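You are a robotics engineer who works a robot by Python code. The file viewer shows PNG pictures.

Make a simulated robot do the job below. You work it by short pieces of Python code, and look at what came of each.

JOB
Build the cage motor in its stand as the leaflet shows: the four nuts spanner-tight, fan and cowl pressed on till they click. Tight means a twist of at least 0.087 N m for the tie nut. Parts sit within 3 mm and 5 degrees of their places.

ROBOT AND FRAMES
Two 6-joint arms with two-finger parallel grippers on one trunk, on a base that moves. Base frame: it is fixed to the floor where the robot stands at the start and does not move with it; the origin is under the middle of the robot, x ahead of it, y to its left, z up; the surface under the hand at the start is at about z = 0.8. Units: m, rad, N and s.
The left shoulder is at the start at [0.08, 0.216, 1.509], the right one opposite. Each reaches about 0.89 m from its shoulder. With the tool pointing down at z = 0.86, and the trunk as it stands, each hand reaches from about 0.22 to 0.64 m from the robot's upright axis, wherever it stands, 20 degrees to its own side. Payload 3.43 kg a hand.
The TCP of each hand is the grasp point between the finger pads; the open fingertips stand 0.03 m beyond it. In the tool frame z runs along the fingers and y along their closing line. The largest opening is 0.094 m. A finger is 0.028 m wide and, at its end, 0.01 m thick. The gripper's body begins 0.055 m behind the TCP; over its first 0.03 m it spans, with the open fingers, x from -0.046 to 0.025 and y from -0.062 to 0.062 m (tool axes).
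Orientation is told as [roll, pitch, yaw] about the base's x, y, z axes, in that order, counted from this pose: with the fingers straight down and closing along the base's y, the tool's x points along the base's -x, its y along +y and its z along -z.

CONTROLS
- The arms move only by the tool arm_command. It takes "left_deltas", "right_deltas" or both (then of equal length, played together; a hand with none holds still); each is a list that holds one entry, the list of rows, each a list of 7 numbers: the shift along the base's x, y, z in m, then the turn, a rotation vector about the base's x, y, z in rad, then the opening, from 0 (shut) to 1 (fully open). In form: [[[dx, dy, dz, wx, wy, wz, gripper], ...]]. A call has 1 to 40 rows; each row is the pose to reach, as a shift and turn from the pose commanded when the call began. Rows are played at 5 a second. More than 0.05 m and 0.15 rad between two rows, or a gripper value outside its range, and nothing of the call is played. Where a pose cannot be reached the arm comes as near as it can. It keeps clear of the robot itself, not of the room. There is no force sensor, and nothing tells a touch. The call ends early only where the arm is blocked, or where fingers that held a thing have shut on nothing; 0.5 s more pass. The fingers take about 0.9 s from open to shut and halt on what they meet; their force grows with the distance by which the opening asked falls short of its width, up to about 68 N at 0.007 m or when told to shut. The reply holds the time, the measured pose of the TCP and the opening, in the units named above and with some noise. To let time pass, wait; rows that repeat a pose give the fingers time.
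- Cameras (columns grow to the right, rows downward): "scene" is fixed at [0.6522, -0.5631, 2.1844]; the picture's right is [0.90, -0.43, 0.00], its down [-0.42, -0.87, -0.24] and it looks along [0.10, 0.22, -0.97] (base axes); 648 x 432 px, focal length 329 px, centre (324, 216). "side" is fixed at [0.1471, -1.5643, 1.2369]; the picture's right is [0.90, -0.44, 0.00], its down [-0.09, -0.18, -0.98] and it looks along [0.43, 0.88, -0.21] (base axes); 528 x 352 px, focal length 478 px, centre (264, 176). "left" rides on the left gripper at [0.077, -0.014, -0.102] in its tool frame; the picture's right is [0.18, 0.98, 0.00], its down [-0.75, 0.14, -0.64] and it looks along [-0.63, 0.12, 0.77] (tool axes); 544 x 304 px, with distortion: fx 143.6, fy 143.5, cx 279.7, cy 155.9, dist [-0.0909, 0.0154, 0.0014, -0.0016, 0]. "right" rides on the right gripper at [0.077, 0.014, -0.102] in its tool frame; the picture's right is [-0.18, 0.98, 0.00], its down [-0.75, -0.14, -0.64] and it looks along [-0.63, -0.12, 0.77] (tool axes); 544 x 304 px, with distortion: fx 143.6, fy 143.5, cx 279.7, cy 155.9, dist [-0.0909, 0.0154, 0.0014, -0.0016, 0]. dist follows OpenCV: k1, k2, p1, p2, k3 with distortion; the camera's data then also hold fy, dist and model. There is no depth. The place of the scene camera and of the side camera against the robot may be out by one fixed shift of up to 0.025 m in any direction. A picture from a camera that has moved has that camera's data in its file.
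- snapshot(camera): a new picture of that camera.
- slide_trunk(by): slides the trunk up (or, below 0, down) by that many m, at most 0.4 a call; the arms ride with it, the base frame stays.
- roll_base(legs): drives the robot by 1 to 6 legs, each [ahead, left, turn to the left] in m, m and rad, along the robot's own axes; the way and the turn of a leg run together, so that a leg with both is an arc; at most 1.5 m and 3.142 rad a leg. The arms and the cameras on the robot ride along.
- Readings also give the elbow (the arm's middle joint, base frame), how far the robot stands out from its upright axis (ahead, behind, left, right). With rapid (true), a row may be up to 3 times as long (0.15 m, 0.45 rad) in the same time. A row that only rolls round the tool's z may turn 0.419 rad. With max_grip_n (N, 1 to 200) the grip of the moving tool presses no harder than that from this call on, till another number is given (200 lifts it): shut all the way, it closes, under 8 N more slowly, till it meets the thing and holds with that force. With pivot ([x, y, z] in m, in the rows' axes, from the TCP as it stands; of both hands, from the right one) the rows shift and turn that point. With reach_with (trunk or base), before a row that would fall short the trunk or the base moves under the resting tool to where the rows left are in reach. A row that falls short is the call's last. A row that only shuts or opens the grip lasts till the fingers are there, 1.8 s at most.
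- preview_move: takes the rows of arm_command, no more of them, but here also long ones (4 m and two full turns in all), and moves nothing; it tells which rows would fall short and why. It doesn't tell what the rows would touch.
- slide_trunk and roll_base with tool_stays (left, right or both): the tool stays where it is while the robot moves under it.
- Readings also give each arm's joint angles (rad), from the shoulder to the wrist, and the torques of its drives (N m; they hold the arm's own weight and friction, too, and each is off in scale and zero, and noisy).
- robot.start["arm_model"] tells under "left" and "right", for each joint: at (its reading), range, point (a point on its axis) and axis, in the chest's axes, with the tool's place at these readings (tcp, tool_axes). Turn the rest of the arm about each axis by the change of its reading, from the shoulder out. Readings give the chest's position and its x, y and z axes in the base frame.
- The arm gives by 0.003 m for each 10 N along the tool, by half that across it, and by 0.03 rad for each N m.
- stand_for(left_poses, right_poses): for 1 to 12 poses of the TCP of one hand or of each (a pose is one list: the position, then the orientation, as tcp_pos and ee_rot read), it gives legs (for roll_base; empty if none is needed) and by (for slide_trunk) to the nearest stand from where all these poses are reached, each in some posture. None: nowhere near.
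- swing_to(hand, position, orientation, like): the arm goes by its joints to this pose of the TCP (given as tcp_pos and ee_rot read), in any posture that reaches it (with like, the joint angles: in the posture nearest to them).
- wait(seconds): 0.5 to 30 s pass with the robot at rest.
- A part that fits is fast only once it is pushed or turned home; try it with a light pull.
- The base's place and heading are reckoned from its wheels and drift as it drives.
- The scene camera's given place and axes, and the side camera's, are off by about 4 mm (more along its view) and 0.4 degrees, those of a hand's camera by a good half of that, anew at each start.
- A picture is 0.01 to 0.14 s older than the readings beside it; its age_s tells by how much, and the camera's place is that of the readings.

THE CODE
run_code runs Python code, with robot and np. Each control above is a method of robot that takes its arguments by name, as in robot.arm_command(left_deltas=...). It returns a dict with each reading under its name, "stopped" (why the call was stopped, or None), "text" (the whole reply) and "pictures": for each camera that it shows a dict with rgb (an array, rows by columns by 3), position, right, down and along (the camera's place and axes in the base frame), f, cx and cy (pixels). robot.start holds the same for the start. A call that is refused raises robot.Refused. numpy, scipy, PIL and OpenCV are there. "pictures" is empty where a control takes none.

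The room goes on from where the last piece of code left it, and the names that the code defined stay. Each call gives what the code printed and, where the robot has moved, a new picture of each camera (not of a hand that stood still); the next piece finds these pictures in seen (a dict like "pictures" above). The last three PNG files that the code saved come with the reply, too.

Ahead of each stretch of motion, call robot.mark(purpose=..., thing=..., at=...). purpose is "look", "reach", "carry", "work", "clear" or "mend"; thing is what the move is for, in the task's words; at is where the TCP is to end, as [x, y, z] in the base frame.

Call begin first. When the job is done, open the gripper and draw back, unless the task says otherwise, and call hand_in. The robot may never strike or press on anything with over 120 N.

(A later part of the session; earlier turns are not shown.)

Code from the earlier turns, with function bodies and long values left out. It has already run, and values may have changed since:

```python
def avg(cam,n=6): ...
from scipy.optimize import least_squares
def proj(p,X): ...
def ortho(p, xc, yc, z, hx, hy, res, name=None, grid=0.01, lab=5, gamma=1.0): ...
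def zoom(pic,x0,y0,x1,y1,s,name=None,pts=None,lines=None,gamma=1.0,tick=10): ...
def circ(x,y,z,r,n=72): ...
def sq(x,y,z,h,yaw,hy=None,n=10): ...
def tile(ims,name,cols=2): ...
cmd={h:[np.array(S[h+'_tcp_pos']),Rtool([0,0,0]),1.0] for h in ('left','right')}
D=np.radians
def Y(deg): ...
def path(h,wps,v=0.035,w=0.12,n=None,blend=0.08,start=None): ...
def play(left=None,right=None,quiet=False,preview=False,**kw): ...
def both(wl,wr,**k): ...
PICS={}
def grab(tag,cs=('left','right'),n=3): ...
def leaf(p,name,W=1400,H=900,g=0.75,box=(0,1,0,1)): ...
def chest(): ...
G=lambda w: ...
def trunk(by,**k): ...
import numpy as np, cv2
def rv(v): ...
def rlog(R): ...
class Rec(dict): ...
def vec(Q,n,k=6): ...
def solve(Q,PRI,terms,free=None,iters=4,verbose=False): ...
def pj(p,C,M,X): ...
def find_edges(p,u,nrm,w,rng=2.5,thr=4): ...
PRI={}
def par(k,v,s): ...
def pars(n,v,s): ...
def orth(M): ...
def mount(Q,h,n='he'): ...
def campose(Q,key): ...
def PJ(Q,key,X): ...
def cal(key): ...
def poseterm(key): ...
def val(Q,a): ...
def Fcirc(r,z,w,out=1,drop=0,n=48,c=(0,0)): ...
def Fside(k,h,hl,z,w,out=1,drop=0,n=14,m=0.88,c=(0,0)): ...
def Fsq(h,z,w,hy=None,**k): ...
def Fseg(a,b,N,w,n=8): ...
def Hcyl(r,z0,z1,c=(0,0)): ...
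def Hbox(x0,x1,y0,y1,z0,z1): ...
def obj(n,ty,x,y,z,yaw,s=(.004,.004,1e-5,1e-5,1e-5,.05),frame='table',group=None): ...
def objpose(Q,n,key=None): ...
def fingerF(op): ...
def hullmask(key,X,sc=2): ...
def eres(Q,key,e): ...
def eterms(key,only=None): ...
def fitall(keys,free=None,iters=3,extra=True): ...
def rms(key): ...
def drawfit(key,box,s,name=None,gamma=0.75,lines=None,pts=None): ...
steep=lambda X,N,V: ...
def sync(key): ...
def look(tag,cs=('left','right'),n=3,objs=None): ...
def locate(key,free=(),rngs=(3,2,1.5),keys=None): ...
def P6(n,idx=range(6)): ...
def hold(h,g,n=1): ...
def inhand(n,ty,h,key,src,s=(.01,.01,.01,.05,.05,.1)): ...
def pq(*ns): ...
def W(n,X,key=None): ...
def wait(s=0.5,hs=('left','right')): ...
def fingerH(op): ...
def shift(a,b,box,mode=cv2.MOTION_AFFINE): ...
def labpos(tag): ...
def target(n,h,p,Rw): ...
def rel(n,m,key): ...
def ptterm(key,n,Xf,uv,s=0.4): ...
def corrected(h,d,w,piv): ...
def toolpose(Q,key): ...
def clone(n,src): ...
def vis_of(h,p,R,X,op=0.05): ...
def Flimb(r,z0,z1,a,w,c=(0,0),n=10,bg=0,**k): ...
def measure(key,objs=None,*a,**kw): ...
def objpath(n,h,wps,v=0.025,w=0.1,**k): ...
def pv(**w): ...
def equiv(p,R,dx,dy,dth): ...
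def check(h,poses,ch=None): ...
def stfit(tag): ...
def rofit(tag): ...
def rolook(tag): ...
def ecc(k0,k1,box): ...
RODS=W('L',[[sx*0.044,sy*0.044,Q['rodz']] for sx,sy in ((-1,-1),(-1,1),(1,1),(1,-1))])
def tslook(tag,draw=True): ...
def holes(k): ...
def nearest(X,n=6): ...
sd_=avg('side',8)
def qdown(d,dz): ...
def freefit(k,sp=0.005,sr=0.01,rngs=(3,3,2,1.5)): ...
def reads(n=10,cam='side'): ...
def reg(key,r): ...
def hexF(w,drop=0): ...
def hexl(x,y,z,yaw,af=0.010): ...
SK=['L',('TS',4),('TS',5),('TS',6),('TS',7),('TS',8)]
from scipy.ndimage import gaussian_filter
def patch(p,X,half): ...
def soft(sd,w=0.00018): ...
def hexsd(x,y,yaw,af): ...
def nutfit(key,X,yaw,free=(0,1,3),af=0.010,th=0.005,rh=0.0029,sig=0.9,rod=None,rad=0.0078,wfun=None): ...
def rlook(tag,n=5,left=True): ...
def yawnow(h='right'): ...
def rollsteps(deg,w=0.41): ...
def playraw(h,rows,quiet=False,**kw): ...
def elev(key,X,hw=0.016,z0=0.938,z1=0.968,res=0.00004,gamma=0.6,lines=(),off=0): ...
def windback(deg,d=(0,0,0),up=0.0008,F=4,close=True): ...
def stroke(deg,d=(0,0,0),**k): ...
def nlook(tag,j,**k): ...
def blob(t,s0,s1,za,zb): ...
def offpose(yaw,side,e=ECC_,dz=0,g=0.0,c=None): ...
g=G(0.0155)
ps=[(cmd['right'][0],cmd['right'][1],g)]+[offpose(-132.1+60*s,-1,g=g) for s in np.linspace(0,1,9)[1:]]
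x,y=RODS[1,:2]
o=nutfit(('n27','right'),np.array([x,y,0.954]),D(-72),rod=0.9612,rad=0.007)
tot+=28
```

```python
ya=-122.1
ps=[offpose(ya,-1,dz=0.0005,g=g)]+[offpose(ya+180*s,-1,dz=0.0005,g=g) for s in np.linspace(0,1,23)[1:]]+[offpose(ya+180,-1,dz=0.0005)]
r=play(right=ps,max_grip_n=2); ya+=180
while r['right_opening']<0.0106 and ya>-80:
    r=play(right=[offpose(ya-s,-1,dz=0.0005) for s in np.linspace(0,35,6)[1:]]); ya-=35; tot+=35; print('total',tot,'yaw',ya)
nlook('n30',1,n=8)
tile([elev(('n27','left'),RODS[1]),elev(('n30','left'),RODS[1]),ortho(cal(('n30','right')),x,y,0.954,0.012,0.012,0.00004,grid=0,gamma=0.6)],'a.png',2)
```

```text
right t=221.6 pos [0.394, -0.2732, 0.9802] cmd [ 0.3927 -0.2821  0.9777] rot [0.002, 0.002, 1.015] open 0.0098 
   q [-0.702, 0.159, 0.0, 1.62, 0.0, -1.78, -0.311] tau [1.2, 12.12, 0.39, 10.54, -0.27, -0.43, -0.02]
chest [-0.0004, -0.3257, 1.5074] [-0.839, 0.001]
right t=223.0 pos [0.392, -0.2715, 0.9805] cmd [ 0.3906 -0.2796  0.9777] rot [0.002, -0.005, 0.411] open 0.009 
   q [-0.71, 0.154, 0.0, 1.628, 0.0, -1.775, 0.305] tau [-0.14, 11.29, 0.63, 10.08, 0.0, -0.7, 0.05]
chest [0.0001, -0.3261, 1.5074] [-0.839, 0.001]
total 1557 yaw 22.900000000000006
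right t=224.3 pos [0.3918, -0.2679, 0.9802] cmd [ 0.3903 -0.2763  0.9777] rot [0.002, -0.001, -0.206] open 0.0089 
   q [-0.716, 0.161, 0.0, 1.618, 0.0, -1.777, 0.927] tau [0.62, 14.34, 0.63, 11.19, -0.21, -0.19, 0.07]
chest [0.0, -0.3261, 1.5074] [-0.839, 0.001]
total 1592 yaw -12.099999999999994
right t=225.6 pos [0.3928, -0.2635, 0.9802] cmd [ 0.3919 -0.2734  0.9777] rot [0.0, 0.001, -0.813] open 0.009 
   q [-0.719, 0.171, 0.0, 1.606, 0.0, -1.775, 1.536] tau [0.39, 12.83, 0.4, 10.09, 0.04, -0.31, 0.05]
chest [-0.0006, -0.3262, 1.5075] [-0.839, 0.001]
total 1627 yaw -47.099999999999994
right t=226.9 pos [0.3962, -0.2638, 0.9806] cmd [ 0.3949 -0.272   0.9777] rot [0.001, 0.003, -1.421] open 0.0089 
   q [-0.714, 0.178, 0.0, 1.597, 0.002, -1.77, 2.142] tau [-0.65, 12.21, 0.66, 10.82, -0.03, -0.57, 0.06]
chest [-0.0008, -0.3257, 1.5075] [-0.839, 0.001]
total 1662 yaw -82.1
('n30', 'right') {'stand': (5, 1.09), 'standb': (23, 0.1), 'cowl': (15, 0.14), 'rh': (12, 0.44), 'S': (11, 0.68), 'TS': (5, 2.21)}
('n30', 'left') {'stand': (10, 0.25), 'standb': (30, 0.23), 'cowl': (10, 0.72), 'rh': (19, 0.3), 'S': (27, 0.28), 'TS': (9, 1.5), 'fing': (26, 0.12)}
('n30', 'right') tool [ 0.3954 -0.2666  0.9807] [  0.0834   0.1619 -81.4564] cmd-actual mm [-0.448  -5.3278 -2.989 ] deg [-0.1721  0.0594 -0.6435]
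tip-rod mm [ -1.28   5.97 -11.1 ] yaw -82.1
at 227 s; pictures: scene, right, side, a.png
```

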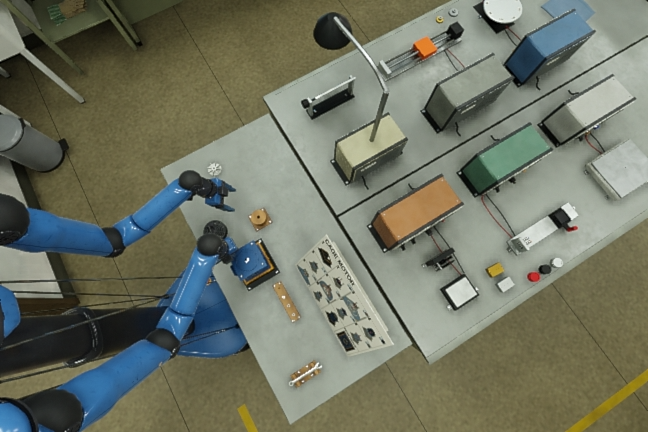

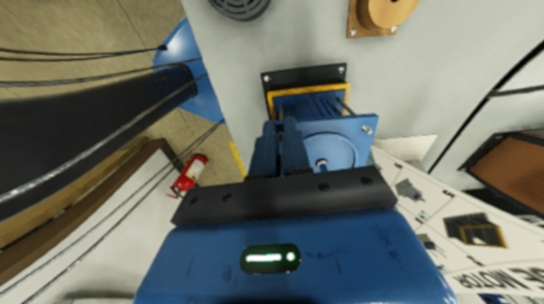

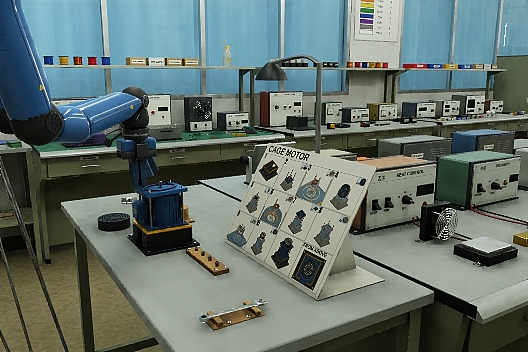

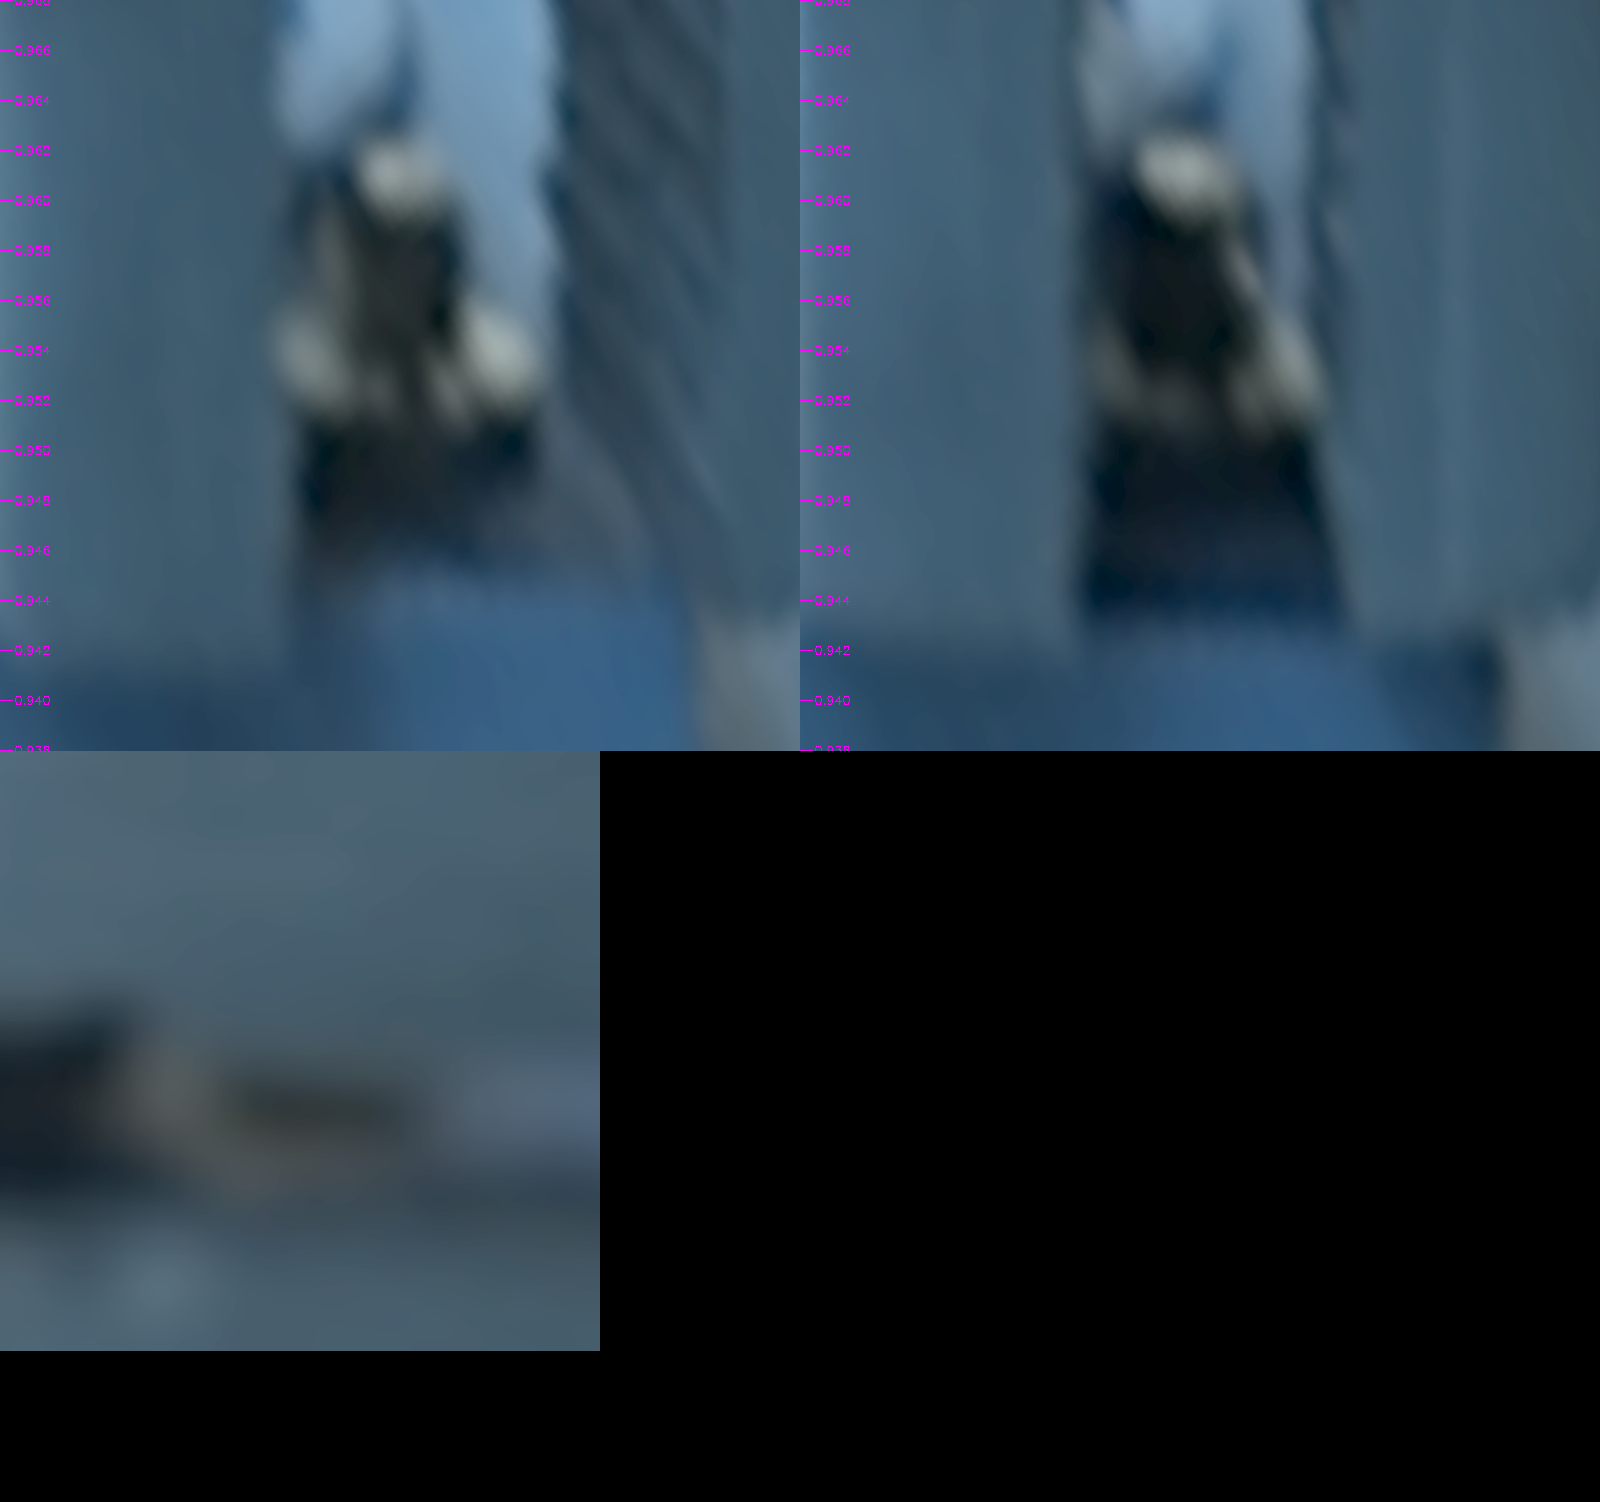

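```python
ln=[W('TS',sq(0,0,0.0185,0.0556,0))]
tile([zoom(cal((t_,'left')),0,40,200,180,4,gamma=0.8,lines=ln) for t_ in ('n24','n26','n27','n28','n29','n30')],'a.png',2)
s2=avg('side',8); tile([zoom(sd_,120,170,210,260,8),zoom(s2,120,170,210,260,8)],'b.png',2)
```

```text
at 227 s; pictures: a.png, b.png
```

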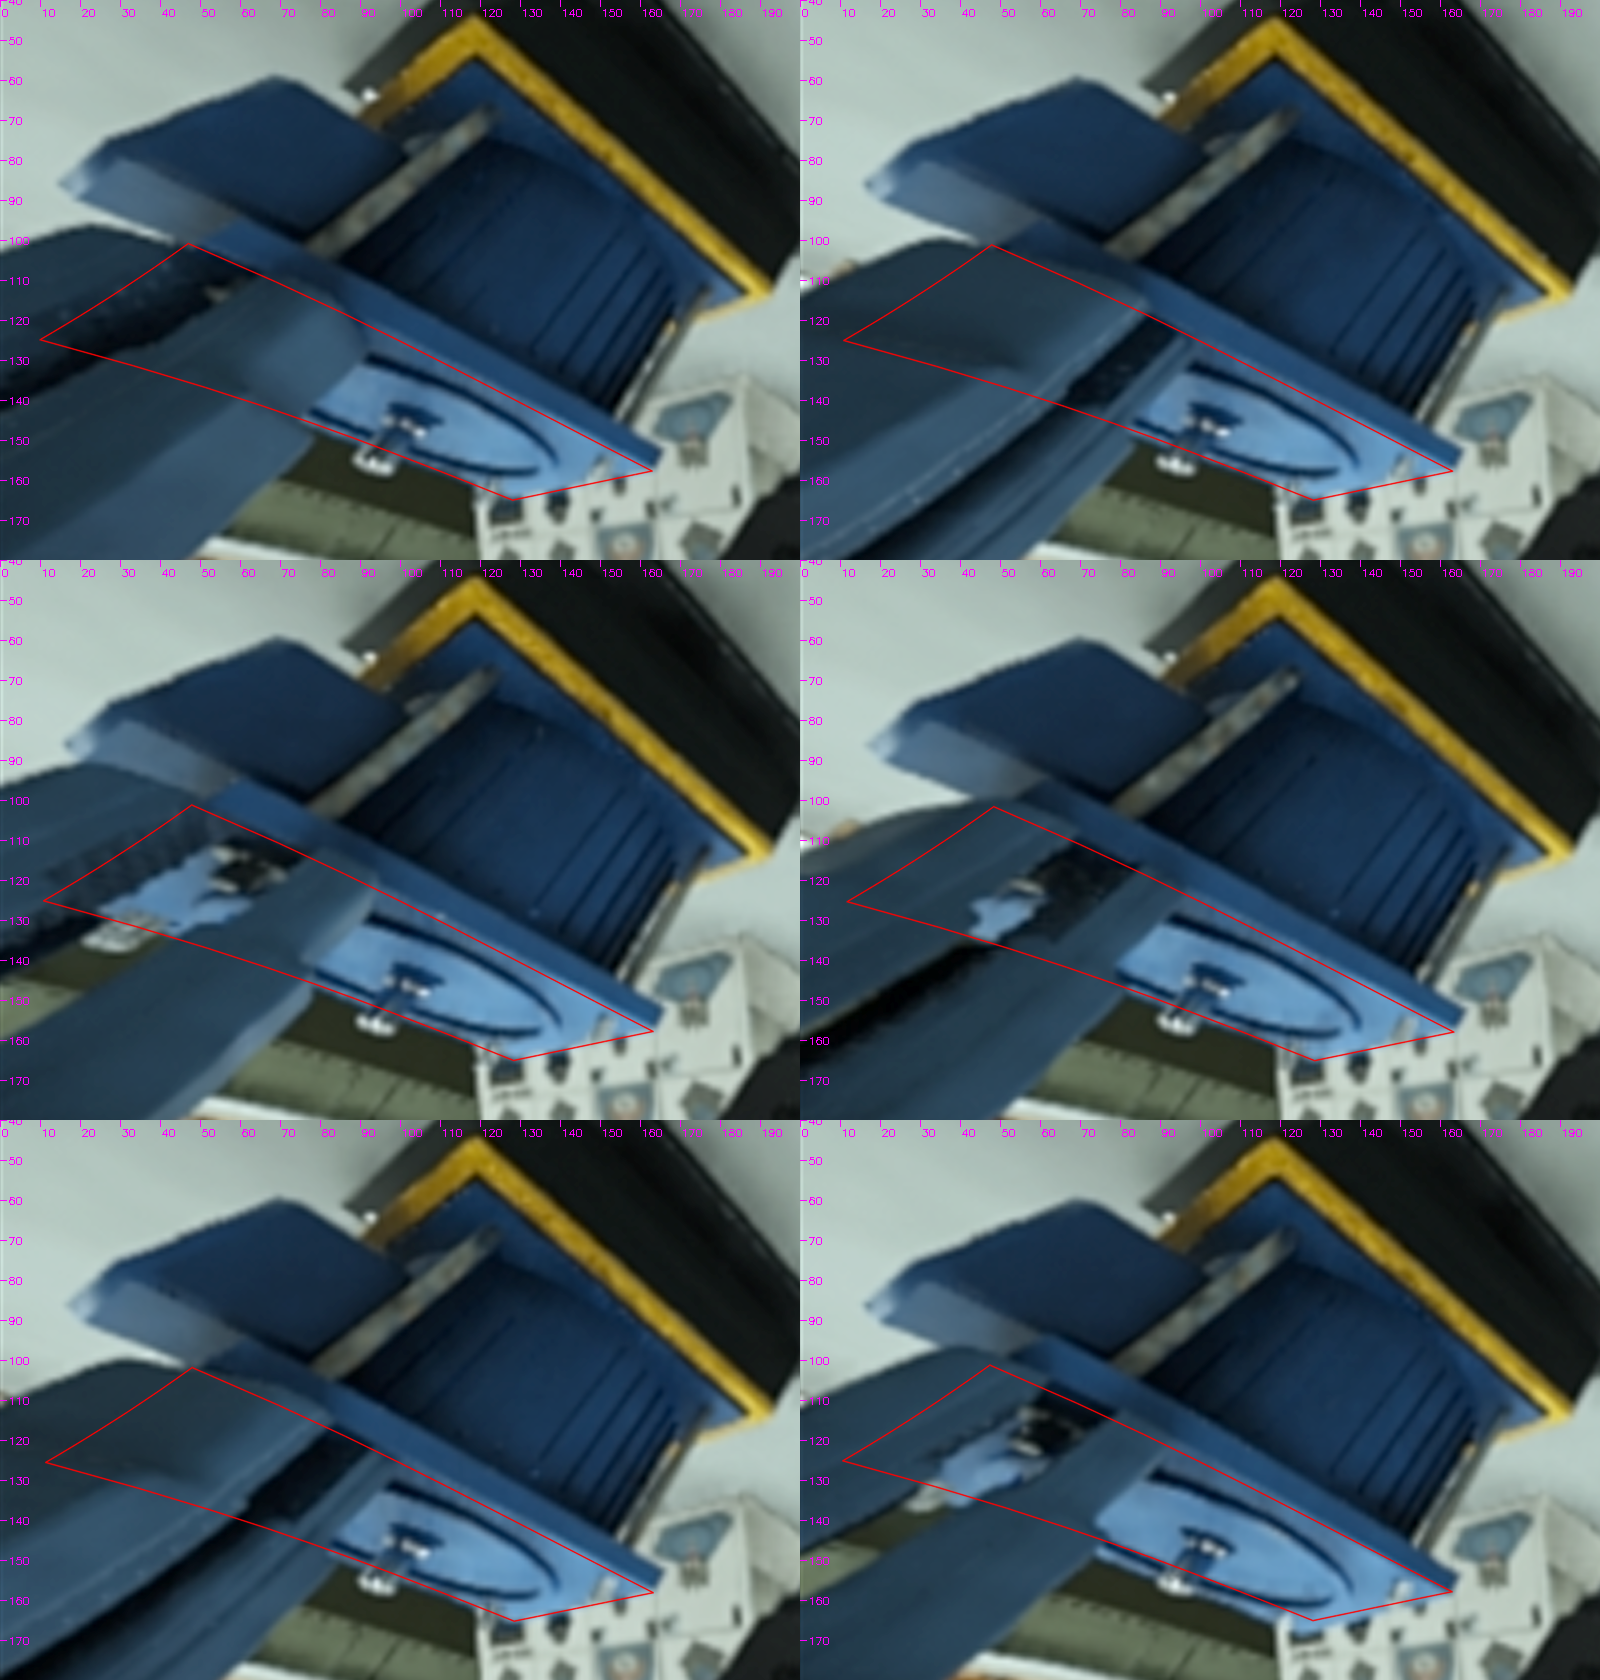

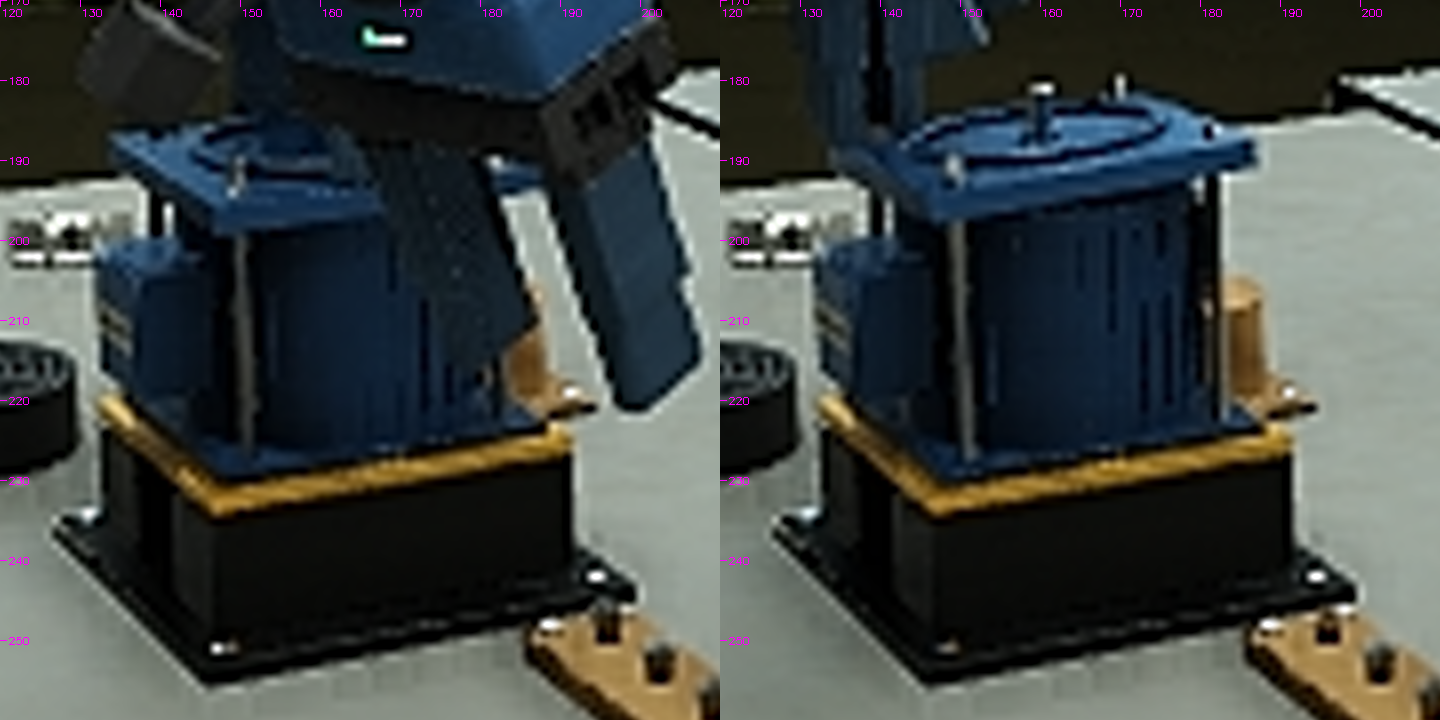

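```python
robot.mark(purpose='mend',thing='tie nut',at=[float(RODS[1,0]),float(RODS[1,1]),0.981])
r=play(right=[offpose(ya+144*s,-1,dz=0.0005+0.0004*s) for s in np.linspace(0,1,19)[1:]],max_grip_n=4); ya+=144; tot-=144
nlook('n31',1,n=5)
s3=avg('side',8)
tile([zoom(cal((t_,'left')),0,40,200,180,4,gamma=0.8,lines=ln) for t_ in ('n24','n31')]+[zoom(s3,120,170,210,240,8),drawfit(('n31','right'),(150,30,350,170),4)],'a.png',2)
```

```text
right t=230.9 pos [0.3934, -0.2737, 0.9813] cmd [ 0.3931 -0.2823  0.9781] rot [0.007, -0.004, 1.088] open 0.0089 
   q [-0.696, 0.157, 0.0, 1.623, 0.007, -1.78, -0.387] tau [1.62, 12.34, 0.62, 10.92, -0.38, -0.3, -0.04]
chest [-0.0007, -0.326, 1.5075] [-0.839, 0.001]
('n31', 'right') {'stand': (3, 0.13), 'standb': (20, 0.17), 'cowl': (48, 0.32), 'nb': (10, 0.11), 'S': (3, 0.74), 'TS': (27, 0.28)}
('n31', 'left') {'stand': (10, 0.2), 'standb': (30, 0.33), 'cowl': (10, 0.38), 'rh': (19, 0.32), 'S': (26, 0.36), 'TS': (20, 0.4), 'fing': (27, 0.11)}
('n31', 'right') tool [ 0.3938 -0.2772  0.9813] [ 0.3913 -0.215  62.4469] cmd-actual mm [-0.7431 -5.0717 -3.1846] deg [-0.3728 -0.2457 -0.5476]
tip-rod mm [ -2.98  -4.48 -10.51] yaw 61.9
at 231 s; pictures: scene, right, side, a.png
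```

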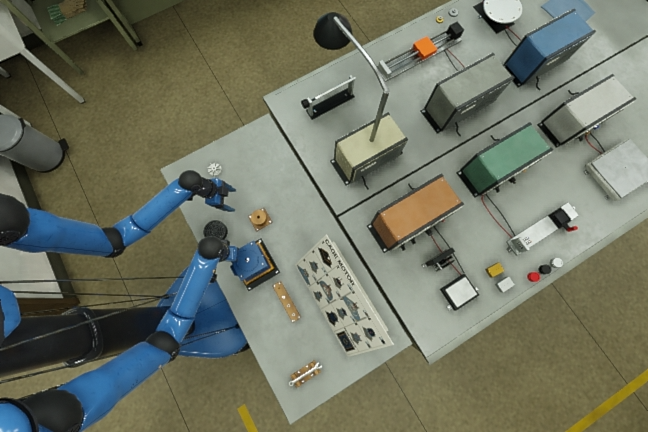

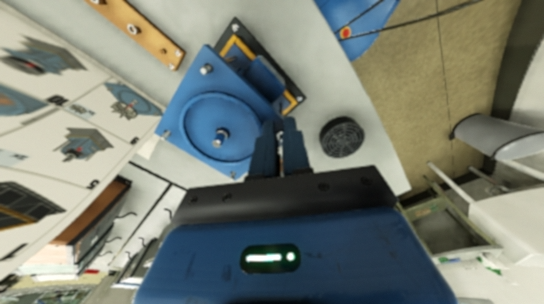

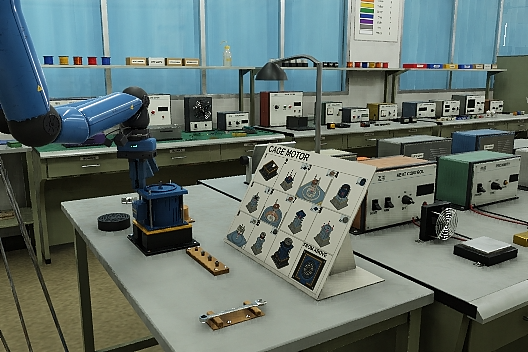

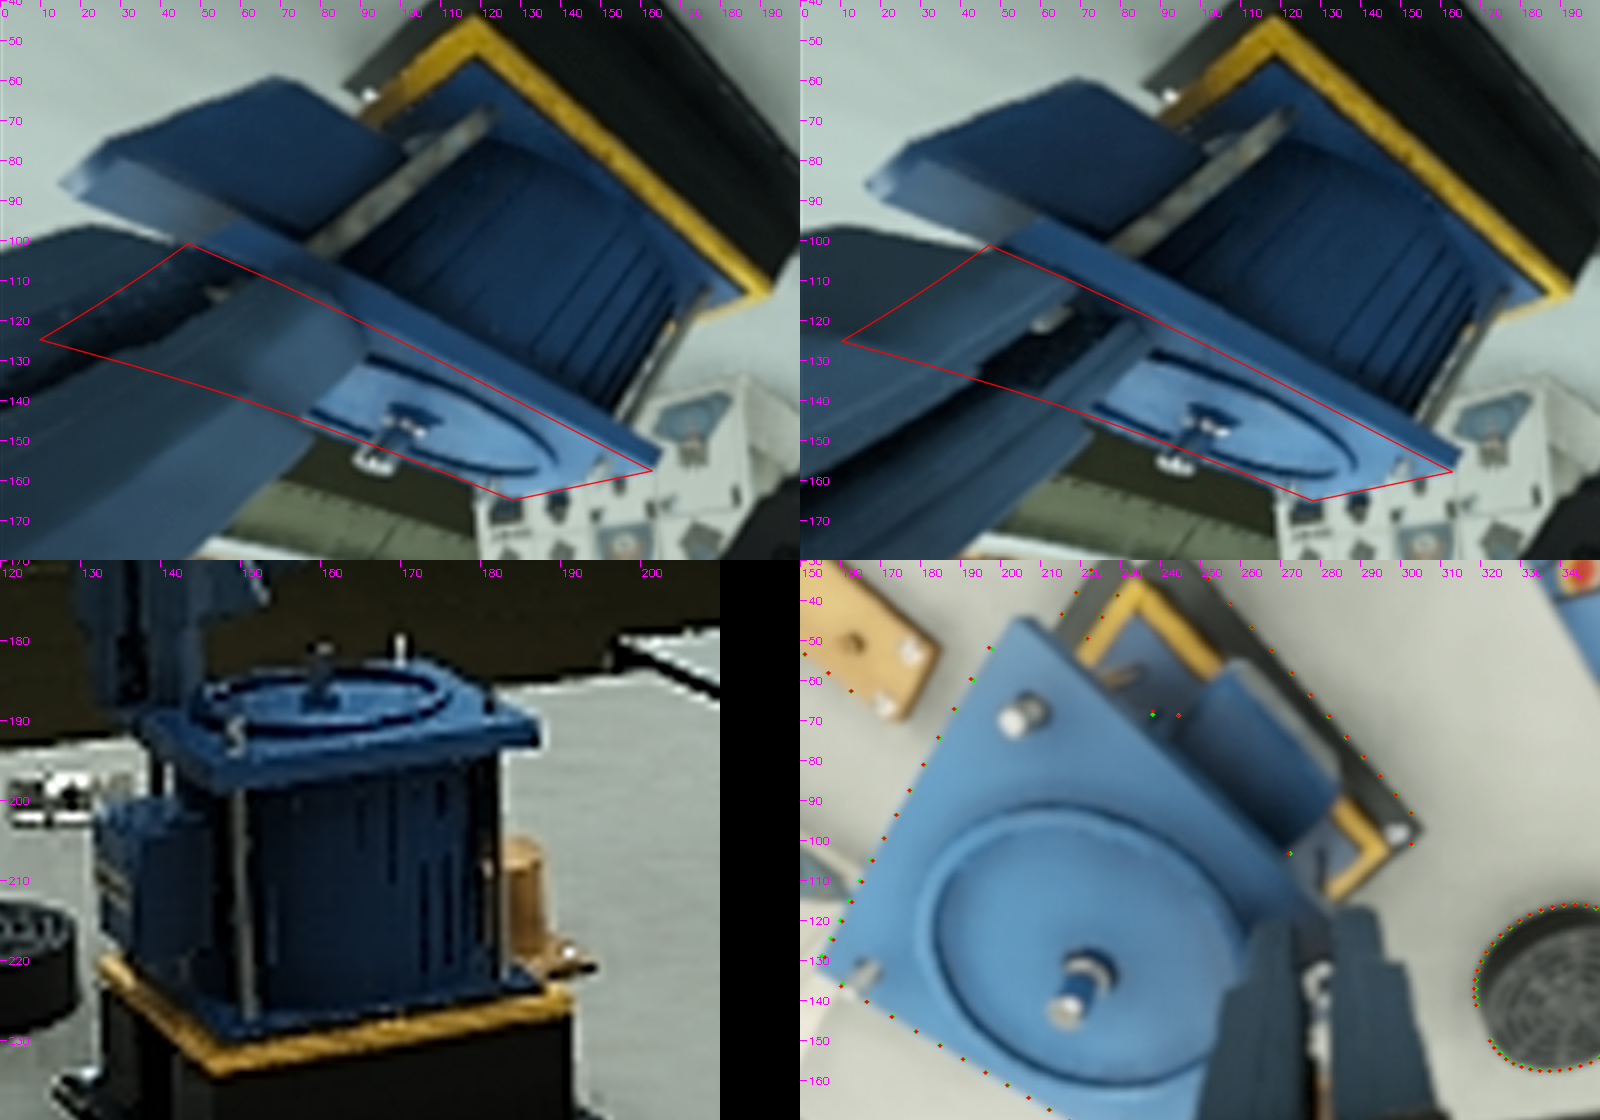

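```python
NA={1:62.4-2}      # corner direction of each nut on its rod, degrees
NUT=np.array([[0.4962,-0.4474,0.8227],[0.4997,-0.4872,0.8227],[0.5032,-0.5269,0.8227],[0.5067,-0.5667,0.8227]])
def fetch(i,yaw=125.1,zg=0.8505):
    robot.mark(purpose='reach',thing='tie nut',at=[float(NUT[i,0]),float(NUT[i,1]),zg])
    c0=cmd['right'][0].copy(); y0=yawnow(); p=np.r_[NUT[i,:2],zg]+[-0.0004,-0.0053,-0.0032]; g=G(0.016)
    yy=lambda s:Y(y0+(yaw-y0)*s)
    ps=hold('right',g,1)+path('right',[(np.r_[c0[:2],1.014],yy(0.0),None),([p[0]-0.004,max(p[1]+0.01,-0.43),1.012],yy(0.5),G(0.02)),(p+[0,0,0.035],yy(1),G(0.02)),(p,None,None)],v=0.03,w=0.135,start=[c0,cmd['right'][1],g])
    assert check('right',ps); r=play(right=ps)
    tag='m%d'%i; look(tag,('right',),6); k=(tag,'right'); PICS[k]['skip']=SK
    locate(k,rngs=(2.5,1.5)); t,R=sync(k)
    o=nutfit(k,NUT[i],D(5.1),free=(0,1),af=0.0102,rh=0.0034,sig=1.0); print('nut fit',o['X'],o['rms'],'in tool',(R.T@(o['X']-t)*1000).round(2),'by model',(R.T@(NUT[i]-t)*1000).round(2))
    tile([o['vis'],zoom(cal(k),260,110,300,150,13,gamma=0.6,lines=[hexl(*(t+R@[0,0,t[2]-0.8227]),D(5.1))])],'a.png',2)
    return t,R,o
t,R,o=fetch(1)
look('m1l',('left',),8); k=('m1l','left'); PICS[k]['skip']=SK; locate(k,rngs=(2.5,1.5))
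tile([elev(k,RODS[1],gamma=0.8),zoom(cal(k),0,60,200,180,4,gamma=0.8,lines=ln)],'b.png',2)
```

```text
right rows 17 max err 0.0 min margin 0.12 at 4 min elbow 1.09 last q [-0.111   0.2382  0.      1.0905  0.0002 -1.329  -2.0682]
right t=235.1 pos [0.5009, -0.4843, 0.8498] cmd [ 0.4993 -0.4925  0.8473] rot [-0.001, -0.006, 2.193] open 0.0191 
   q [-0.129, 0.248, 0.0, 1.087, 0.005, -1.337, -2.061] tau [-0.22, 13.28, 0.32, 9.44, 0.0, -0.06, 0.06]
chest [-0.0007, -0.3264, 1.5075] [-0.839, 0.001]
('m1', 'right') {'nb': (10, 0.13)}
('m1', 'right') tool [ 0.5004 -0.4862  0.8505] [  0.0283  -0.313  125.6982] cmd-actual mm [-1.1269 -6.2963 -3.1759] deg [-0.2388 -0.2044 -0.5983]
nut fit [ 0.4996 -0.4863  0.8227] 0.4019820518280145 in tool [-0.22  0.71 27.78] by model [ 0.54  1.16 27.77]
('m1l', 'left') {'stand': (10, 0.3), 'standb': (30, 0.31), 'cowl': (10, 0.5), 'rh': (19, 0.31), 'S': (25, 0.34), 'TS': (27, 0.65), 'fing': (27, 0.11)}
at 235 s; pictures: scene, right, side, a.png, b.png
```

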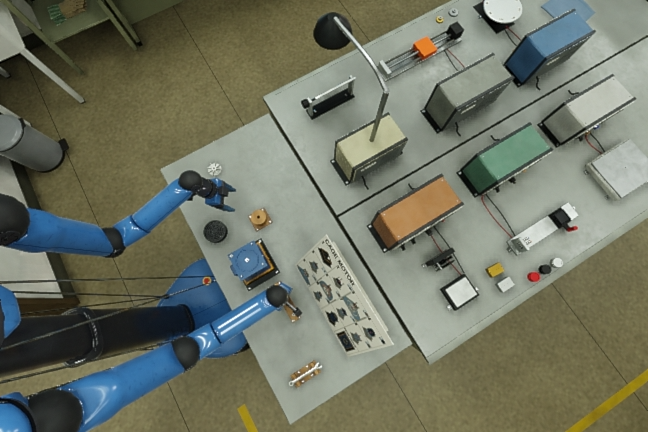

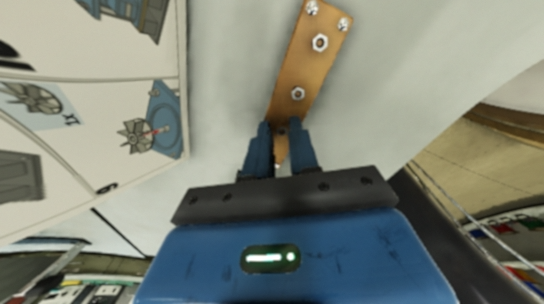

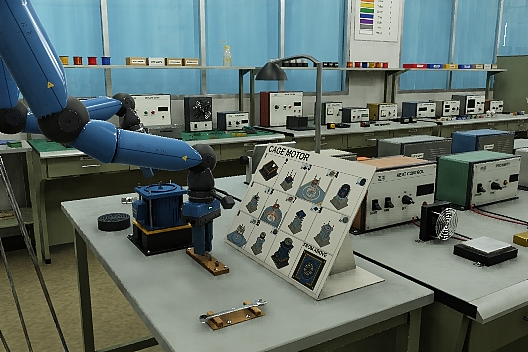

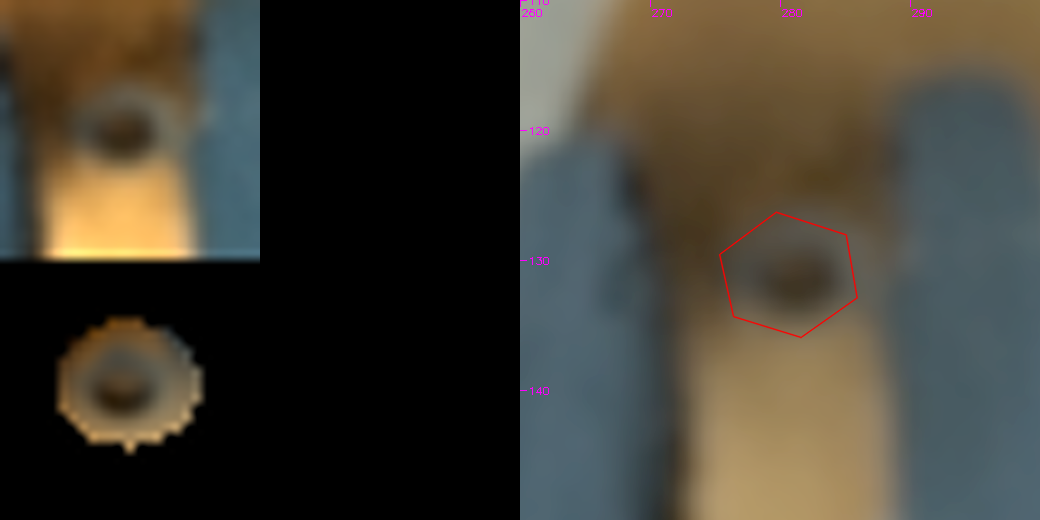

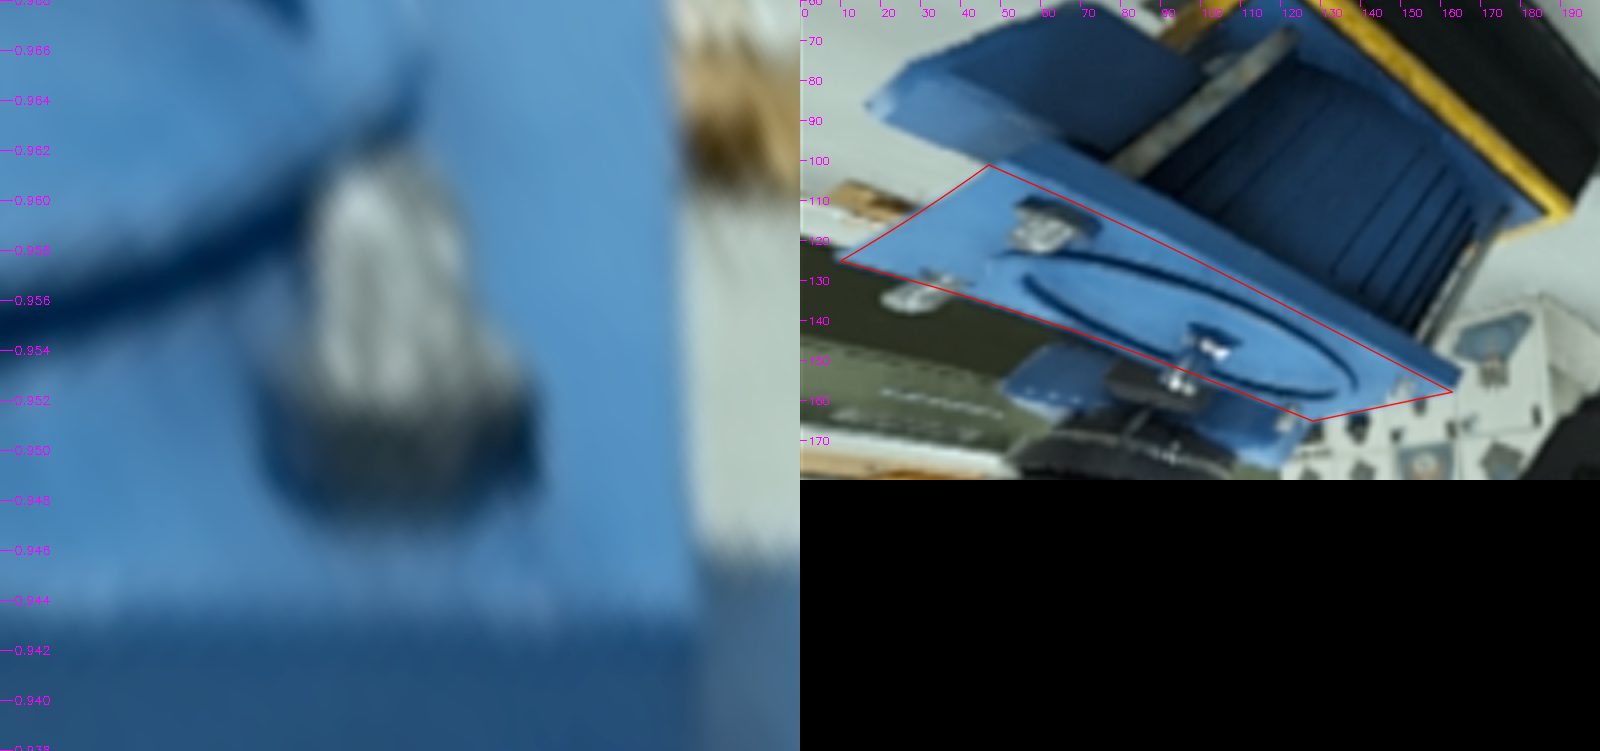

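```python
ka,kb=('f1','left'),('m1l','left')
for name,b in dict(stand=(105,38,135,62),base=(198,85,218,108),cornerNL=(38,92,56,110),cornerNR=(4,116,24,130),cornerFL=(154,148,170,163),ringR=(122,148,142,163),ringL=(52,126,72,142),rod0=(20,131,36,141),shaft=(86,150,104,160),box=(55,55,80,70)).items():
    try: print(name,ecc(ka,kb,b))
    except Exception as e: print(name,'fail')
s4=avg('side',10)
tile([zoom(cal(ka),0,85,180,175,8,gamma=0.8,lines=ln),zoom(cal(kb),0,85,180,175,8,gamma=0.8,lines=ln)],'a.png',1)
tile([zoom(s3,120,170,210,240,8),zoom(s4,120,170,210,240,8)],'b.png',2)
```

```text
stand [0.04 0.22]
base [0.08 0.04]
cornerNL [0.85 0.01]
cornerNR [-2.4  -0.58]
cornerFL [-0.25  0.47]
ringR [-0.45  0.4 ]
ringL [-0.99  0.23]
rod0 [-1.68  0.02]
shaft [ 0.34 -0.31]
box [ 0.21 -0.05]
at 235 s; pictures: a.png, b.png
```

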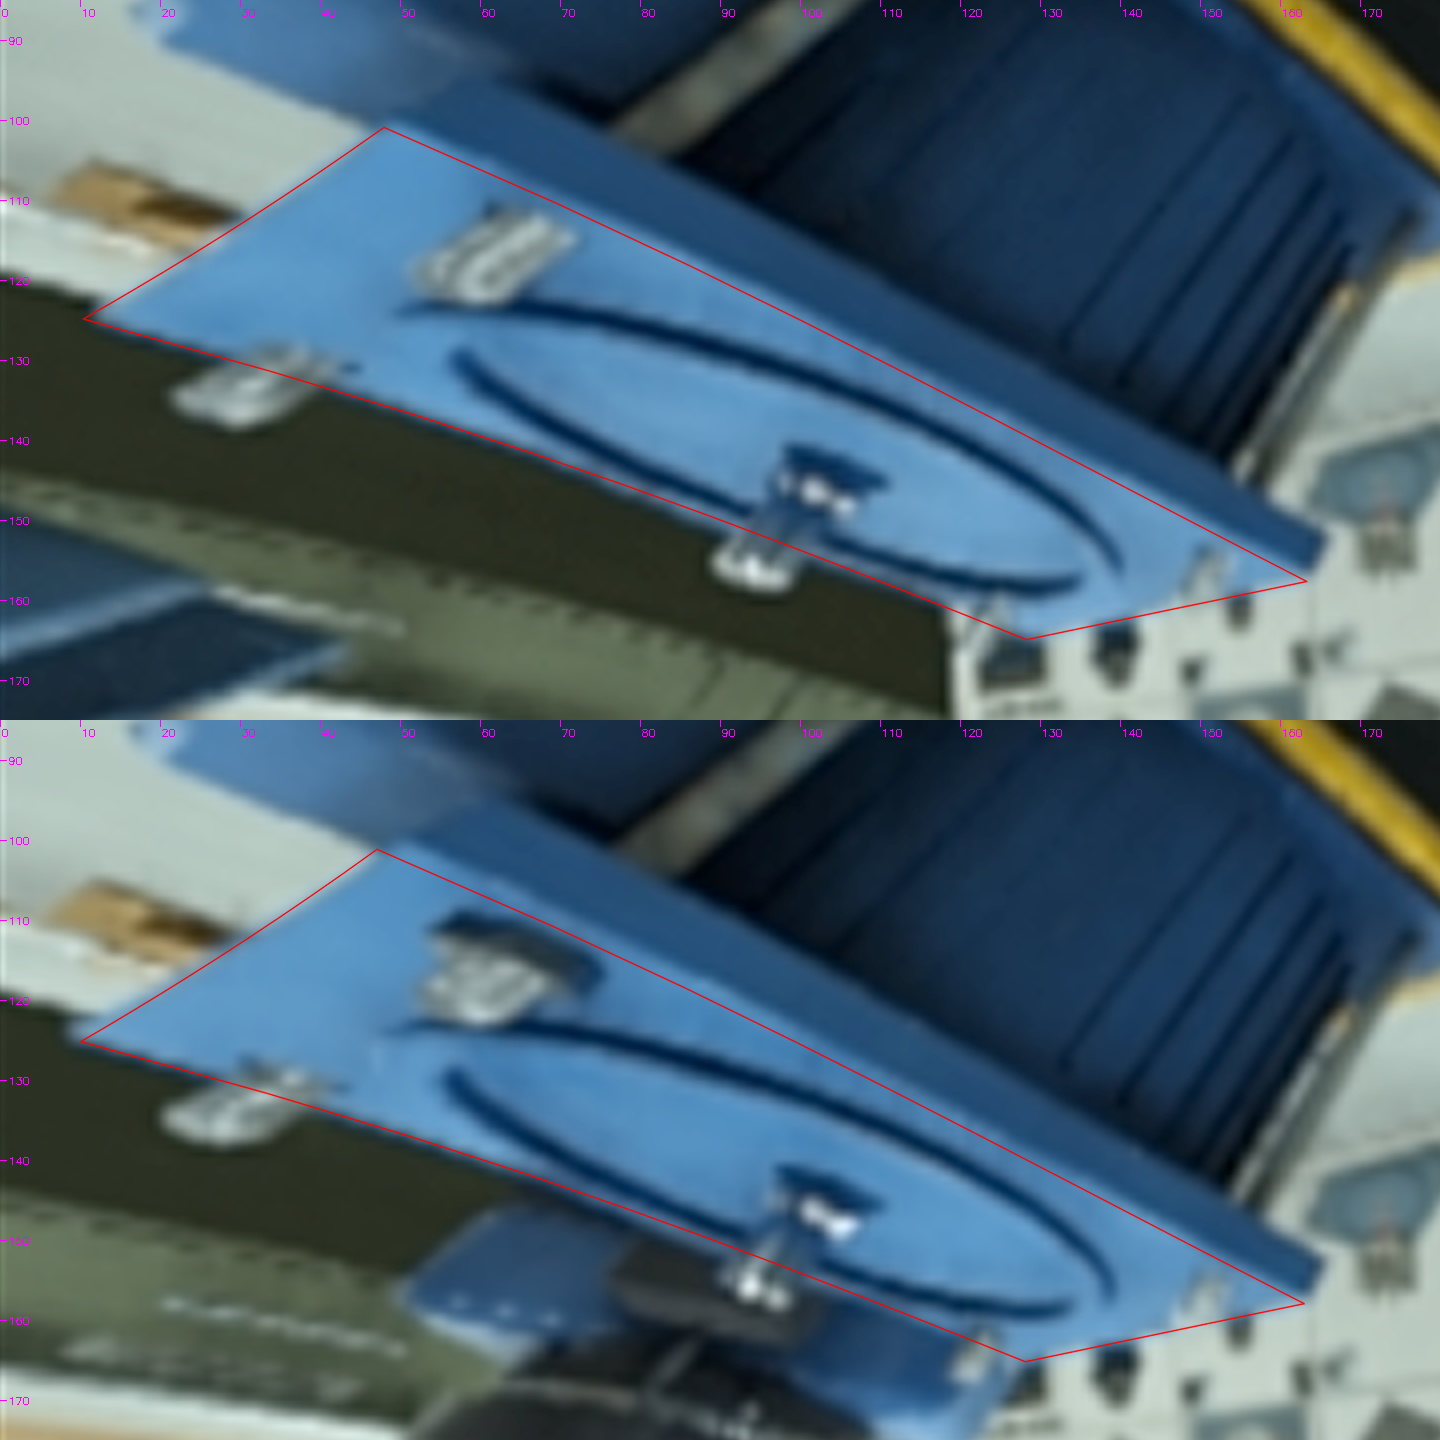

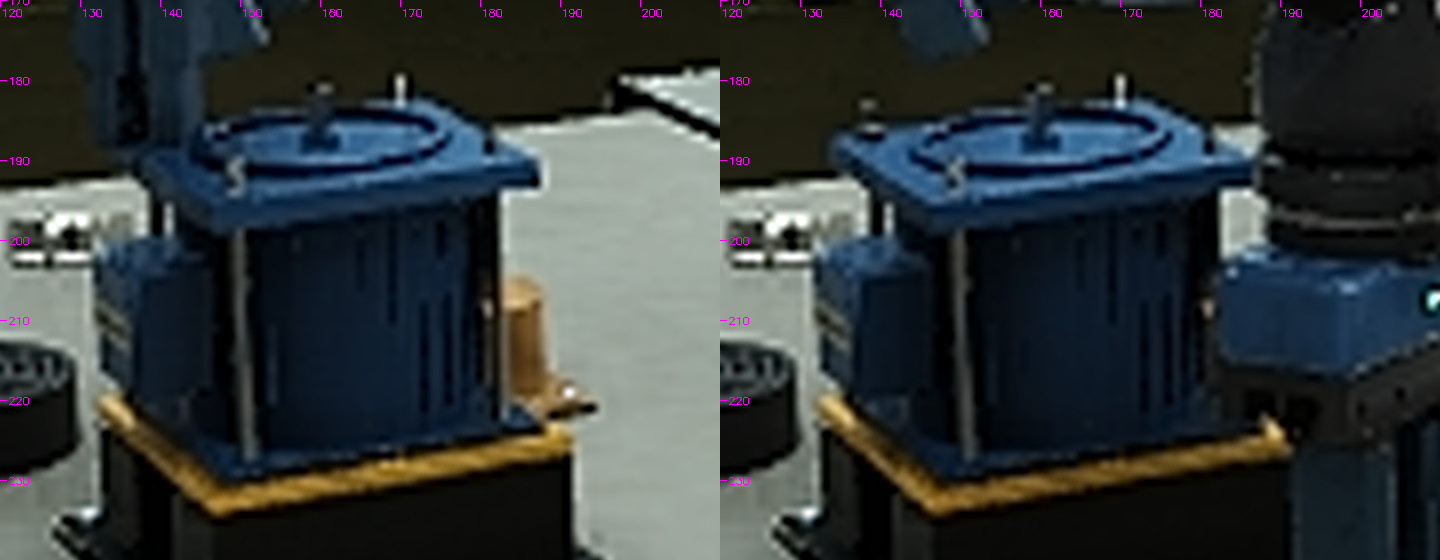

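```python
def carry(j,yaw,zh=0.999):
    r=play(right=hold('right',0.0,1),max_grip_n=8); assert 0.008<r['right_opening']<0.0106
    robot.mark(purpose='carry',thing='tie nut',at=[float(RODS[j,0]),float(RODS[j,1]),0.987])
    c0=cmd['right'][0].copy(); p=np.r_[RODS[j,:2],zh]+[-0.0008,-0.0049,-0.004]; y0=yawnow(); yy=lambda s:Y(y0+(yaw-y0)*s)
    zt=1.014 if j in (1,2) else 1.005
    ps=path('right',[(c0+[0,0,0.025],None,None),([c0[0]*0.7+p[0]*0.3,-0.435,zt-0.008],yy(0.7),None),(np.r_[p[:2],zt],yy(1),None),(p,None,None)],v=0.03,w=0.13)
    assert check('right',ps); return play(right=ps)
def rodfit(key,X,rad=0.006):
    p=cal(key); C=p['position']; X=np.array(X); d,im,uv=patch(p,X,16)
    at=lambda z:(C+d*((z-C[2])/d[...,2])[...,None])[...,:2]
    P0=at(X[2])[1::3,1::3]; wt=np.linalg.norm(P0-X[:2],axis=-1)<rad; lin=(im/255)**1.6; Z=[at(z) for z in np.linspace(X[2]-0.0115,X[2]-0.0006,10)]; T0=at(X[2])
    def model(c):
        rt=soft(np.linalg.norm(T0-c,axis=-1)-0.0023); rs=np.max([soft(np.linalg.norm(z-c,axis=-1)-0.0029) for z in Z],0)
        Am=np.stack([gaussian_filter(l,2.8)[1::3,1::3] for l in (rt,rs)]+[np.ones(wt.shape),(P0[...,0]-X[0])*100,(P0[...,1]-X[1])*100],-1); a=Am[wt]
        return Am@np.linalg.solve(a.T@a+1e-3*np.eye(5),a.T@lin[wt])
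    f=lambda x:(model(x/1e3)-lin)[wt].ravel()/lin[wt].std()
    s=least_squares(f,X[:2]*1e3,jac=lambda x:np.stack([(f(x+e*0.02)-f(x-e*0.02))/0.04 for e in np.eye(2)],1),max_nfev=20)
    return s.x/1e3,np.sqrt(np.mean(s.fun**2))
def motorlook(tag,js,n=6):
    for i,s in enumerate((.001,.001,.0004,.006,.006,.012)): PRI['TS'+str(i)]=(PRI['TS'+str(i)][0],s)
    look(tag,('right','left'),n); k=(tag,'right')
    for h in cmd: PICS[tag,h]['skip']=SK+['S']
    locate(None,keys=[k,(tag,'left')],free=P6('TS'),rngs=(3,2.5,1.5)); t,R=sync(k); pq('TS'); ims=[]
    HO=W('TS',[[sx*0.044,sy*0.044,0.0185] for sx,sy in ((-1,-1),(-1,1),(1,1),(1,-1))]); print('holes-RODS',((HO-RODS)*1000).round(1).tolist())
    for j in range(4):
        im=ortho(cal(k),*RODS[j],0.01,0.01,0.00005,grid=0,gamma=0.8); cv2.circle(im,(200,200),50,(255,0,0),1)
        u=proj(cal(k),RODS[j])
        if j in js and 5<u[0]<538 and 5<u[1]<200:
            c,e=rodfit(k,RODS[j]); print('rod',j,((c-RODS[j,:2])*1000).round(2),round(e,2)); dd=(c-RODS[j,:2])/0.00005; cv2.circle(im,(int(200-dd[1]),int(200-dd[0])),46,(0,255,0),1)
        ims.append(im)
    tile(ims,'a.png',4); return t,R
r=carry(3,190)
t,R=motorlook('m2',(0,1,2)); print('tip-rod',(t+R@[0,0,0.031]-RODS[3])*1000)
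drawfit(('m2','right'),(150,0,400,170),5,'b.png',lines=[circ(*x,0.0025) for x in RODS])
```

```text
right t=236.8 pos [0.4999, -0.4844, 0.8507] cmd [ 0.4993 -0.4925  0.8473] rot [-0.001, -0.004, 2.193] open 0.0098 
   q [-0.131, 0.248, 0.0, 1.089, 0.003, -1.339, -2.058] tau [-1.22, 13.75, 0.63, 8.89, 0.29, -0.05, 0.08]
chest [-0.0008, -0.3265, 1.5085] [-0.839, 0.001]
right rows 12 max err 0.0 min margin 0.098 at 10 min elbow 1.13 last q [-0.4169  0.2671  0.      1.5169  0.0002 -1.7842 -2.8949]
right t=239.4 pos [0.4939, -0.3499, 0.9986] cmd [ 0.4914 -0.3571  0.995 ] rot [0.002, 0.001, -2.961] open 0.0098 
   q [-0.431, 0.286, 0.0, 1.504, -0.002, -1.789, -2.887] tau [0.08, 14.39, 0.5, 10.1, 0.17, -0.09, 0.07]
chest [-0.0006, -0.3265, 1.5085] [-0.839, 0.001]
('m2', 'right') {'stand': (6, 0.7), 'standb': (25, 0.35), 'cowl': (38, 0.29), 'nb': (26, 0.19), 'rh': (23, 0.57), 'TS': (13, 0.29)}
('m2', 'left') {'stand': (10, 0.34), 'standb': (30, 0.29), 'cowl': (10, 0.34), 'rh': (19, 0.22), 'TS': (39, 0.19), 'fing': (27, 0.13)}
('m2', 'right') tool [ 0.4936 -0.3524  0.9989] [   0.1896    0.0411 -169.6064] cmd-actual mm [-2.2089 -4.7094 -3.9237] deg [ 0.1793  0.074  -0.3936]

 TS [ 0.4442 -0.3129  0.1307 -0.006  -0.0034  0.0824] yaw 4.72 +- [0.0002 0.0004 0.0003 0.0044 0.0038 0.0023] 
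holes-RODS [[-0.7, -0.1, -11.0], [0.0, -0.1, -11.5], [0.1, -0.7, -11.3], [-0.6, -0.8, -10.7]]
rod 0 [2.47 1.16] 0.23
rod 1 [2.51 0.24] 0.17
rod 2 [-1.26  0.24] 0.32
tip-rod [ 1.4493 -0.2874  7.1312]
at 239 s; pictures: scene, right, side, a.png, b.png
```

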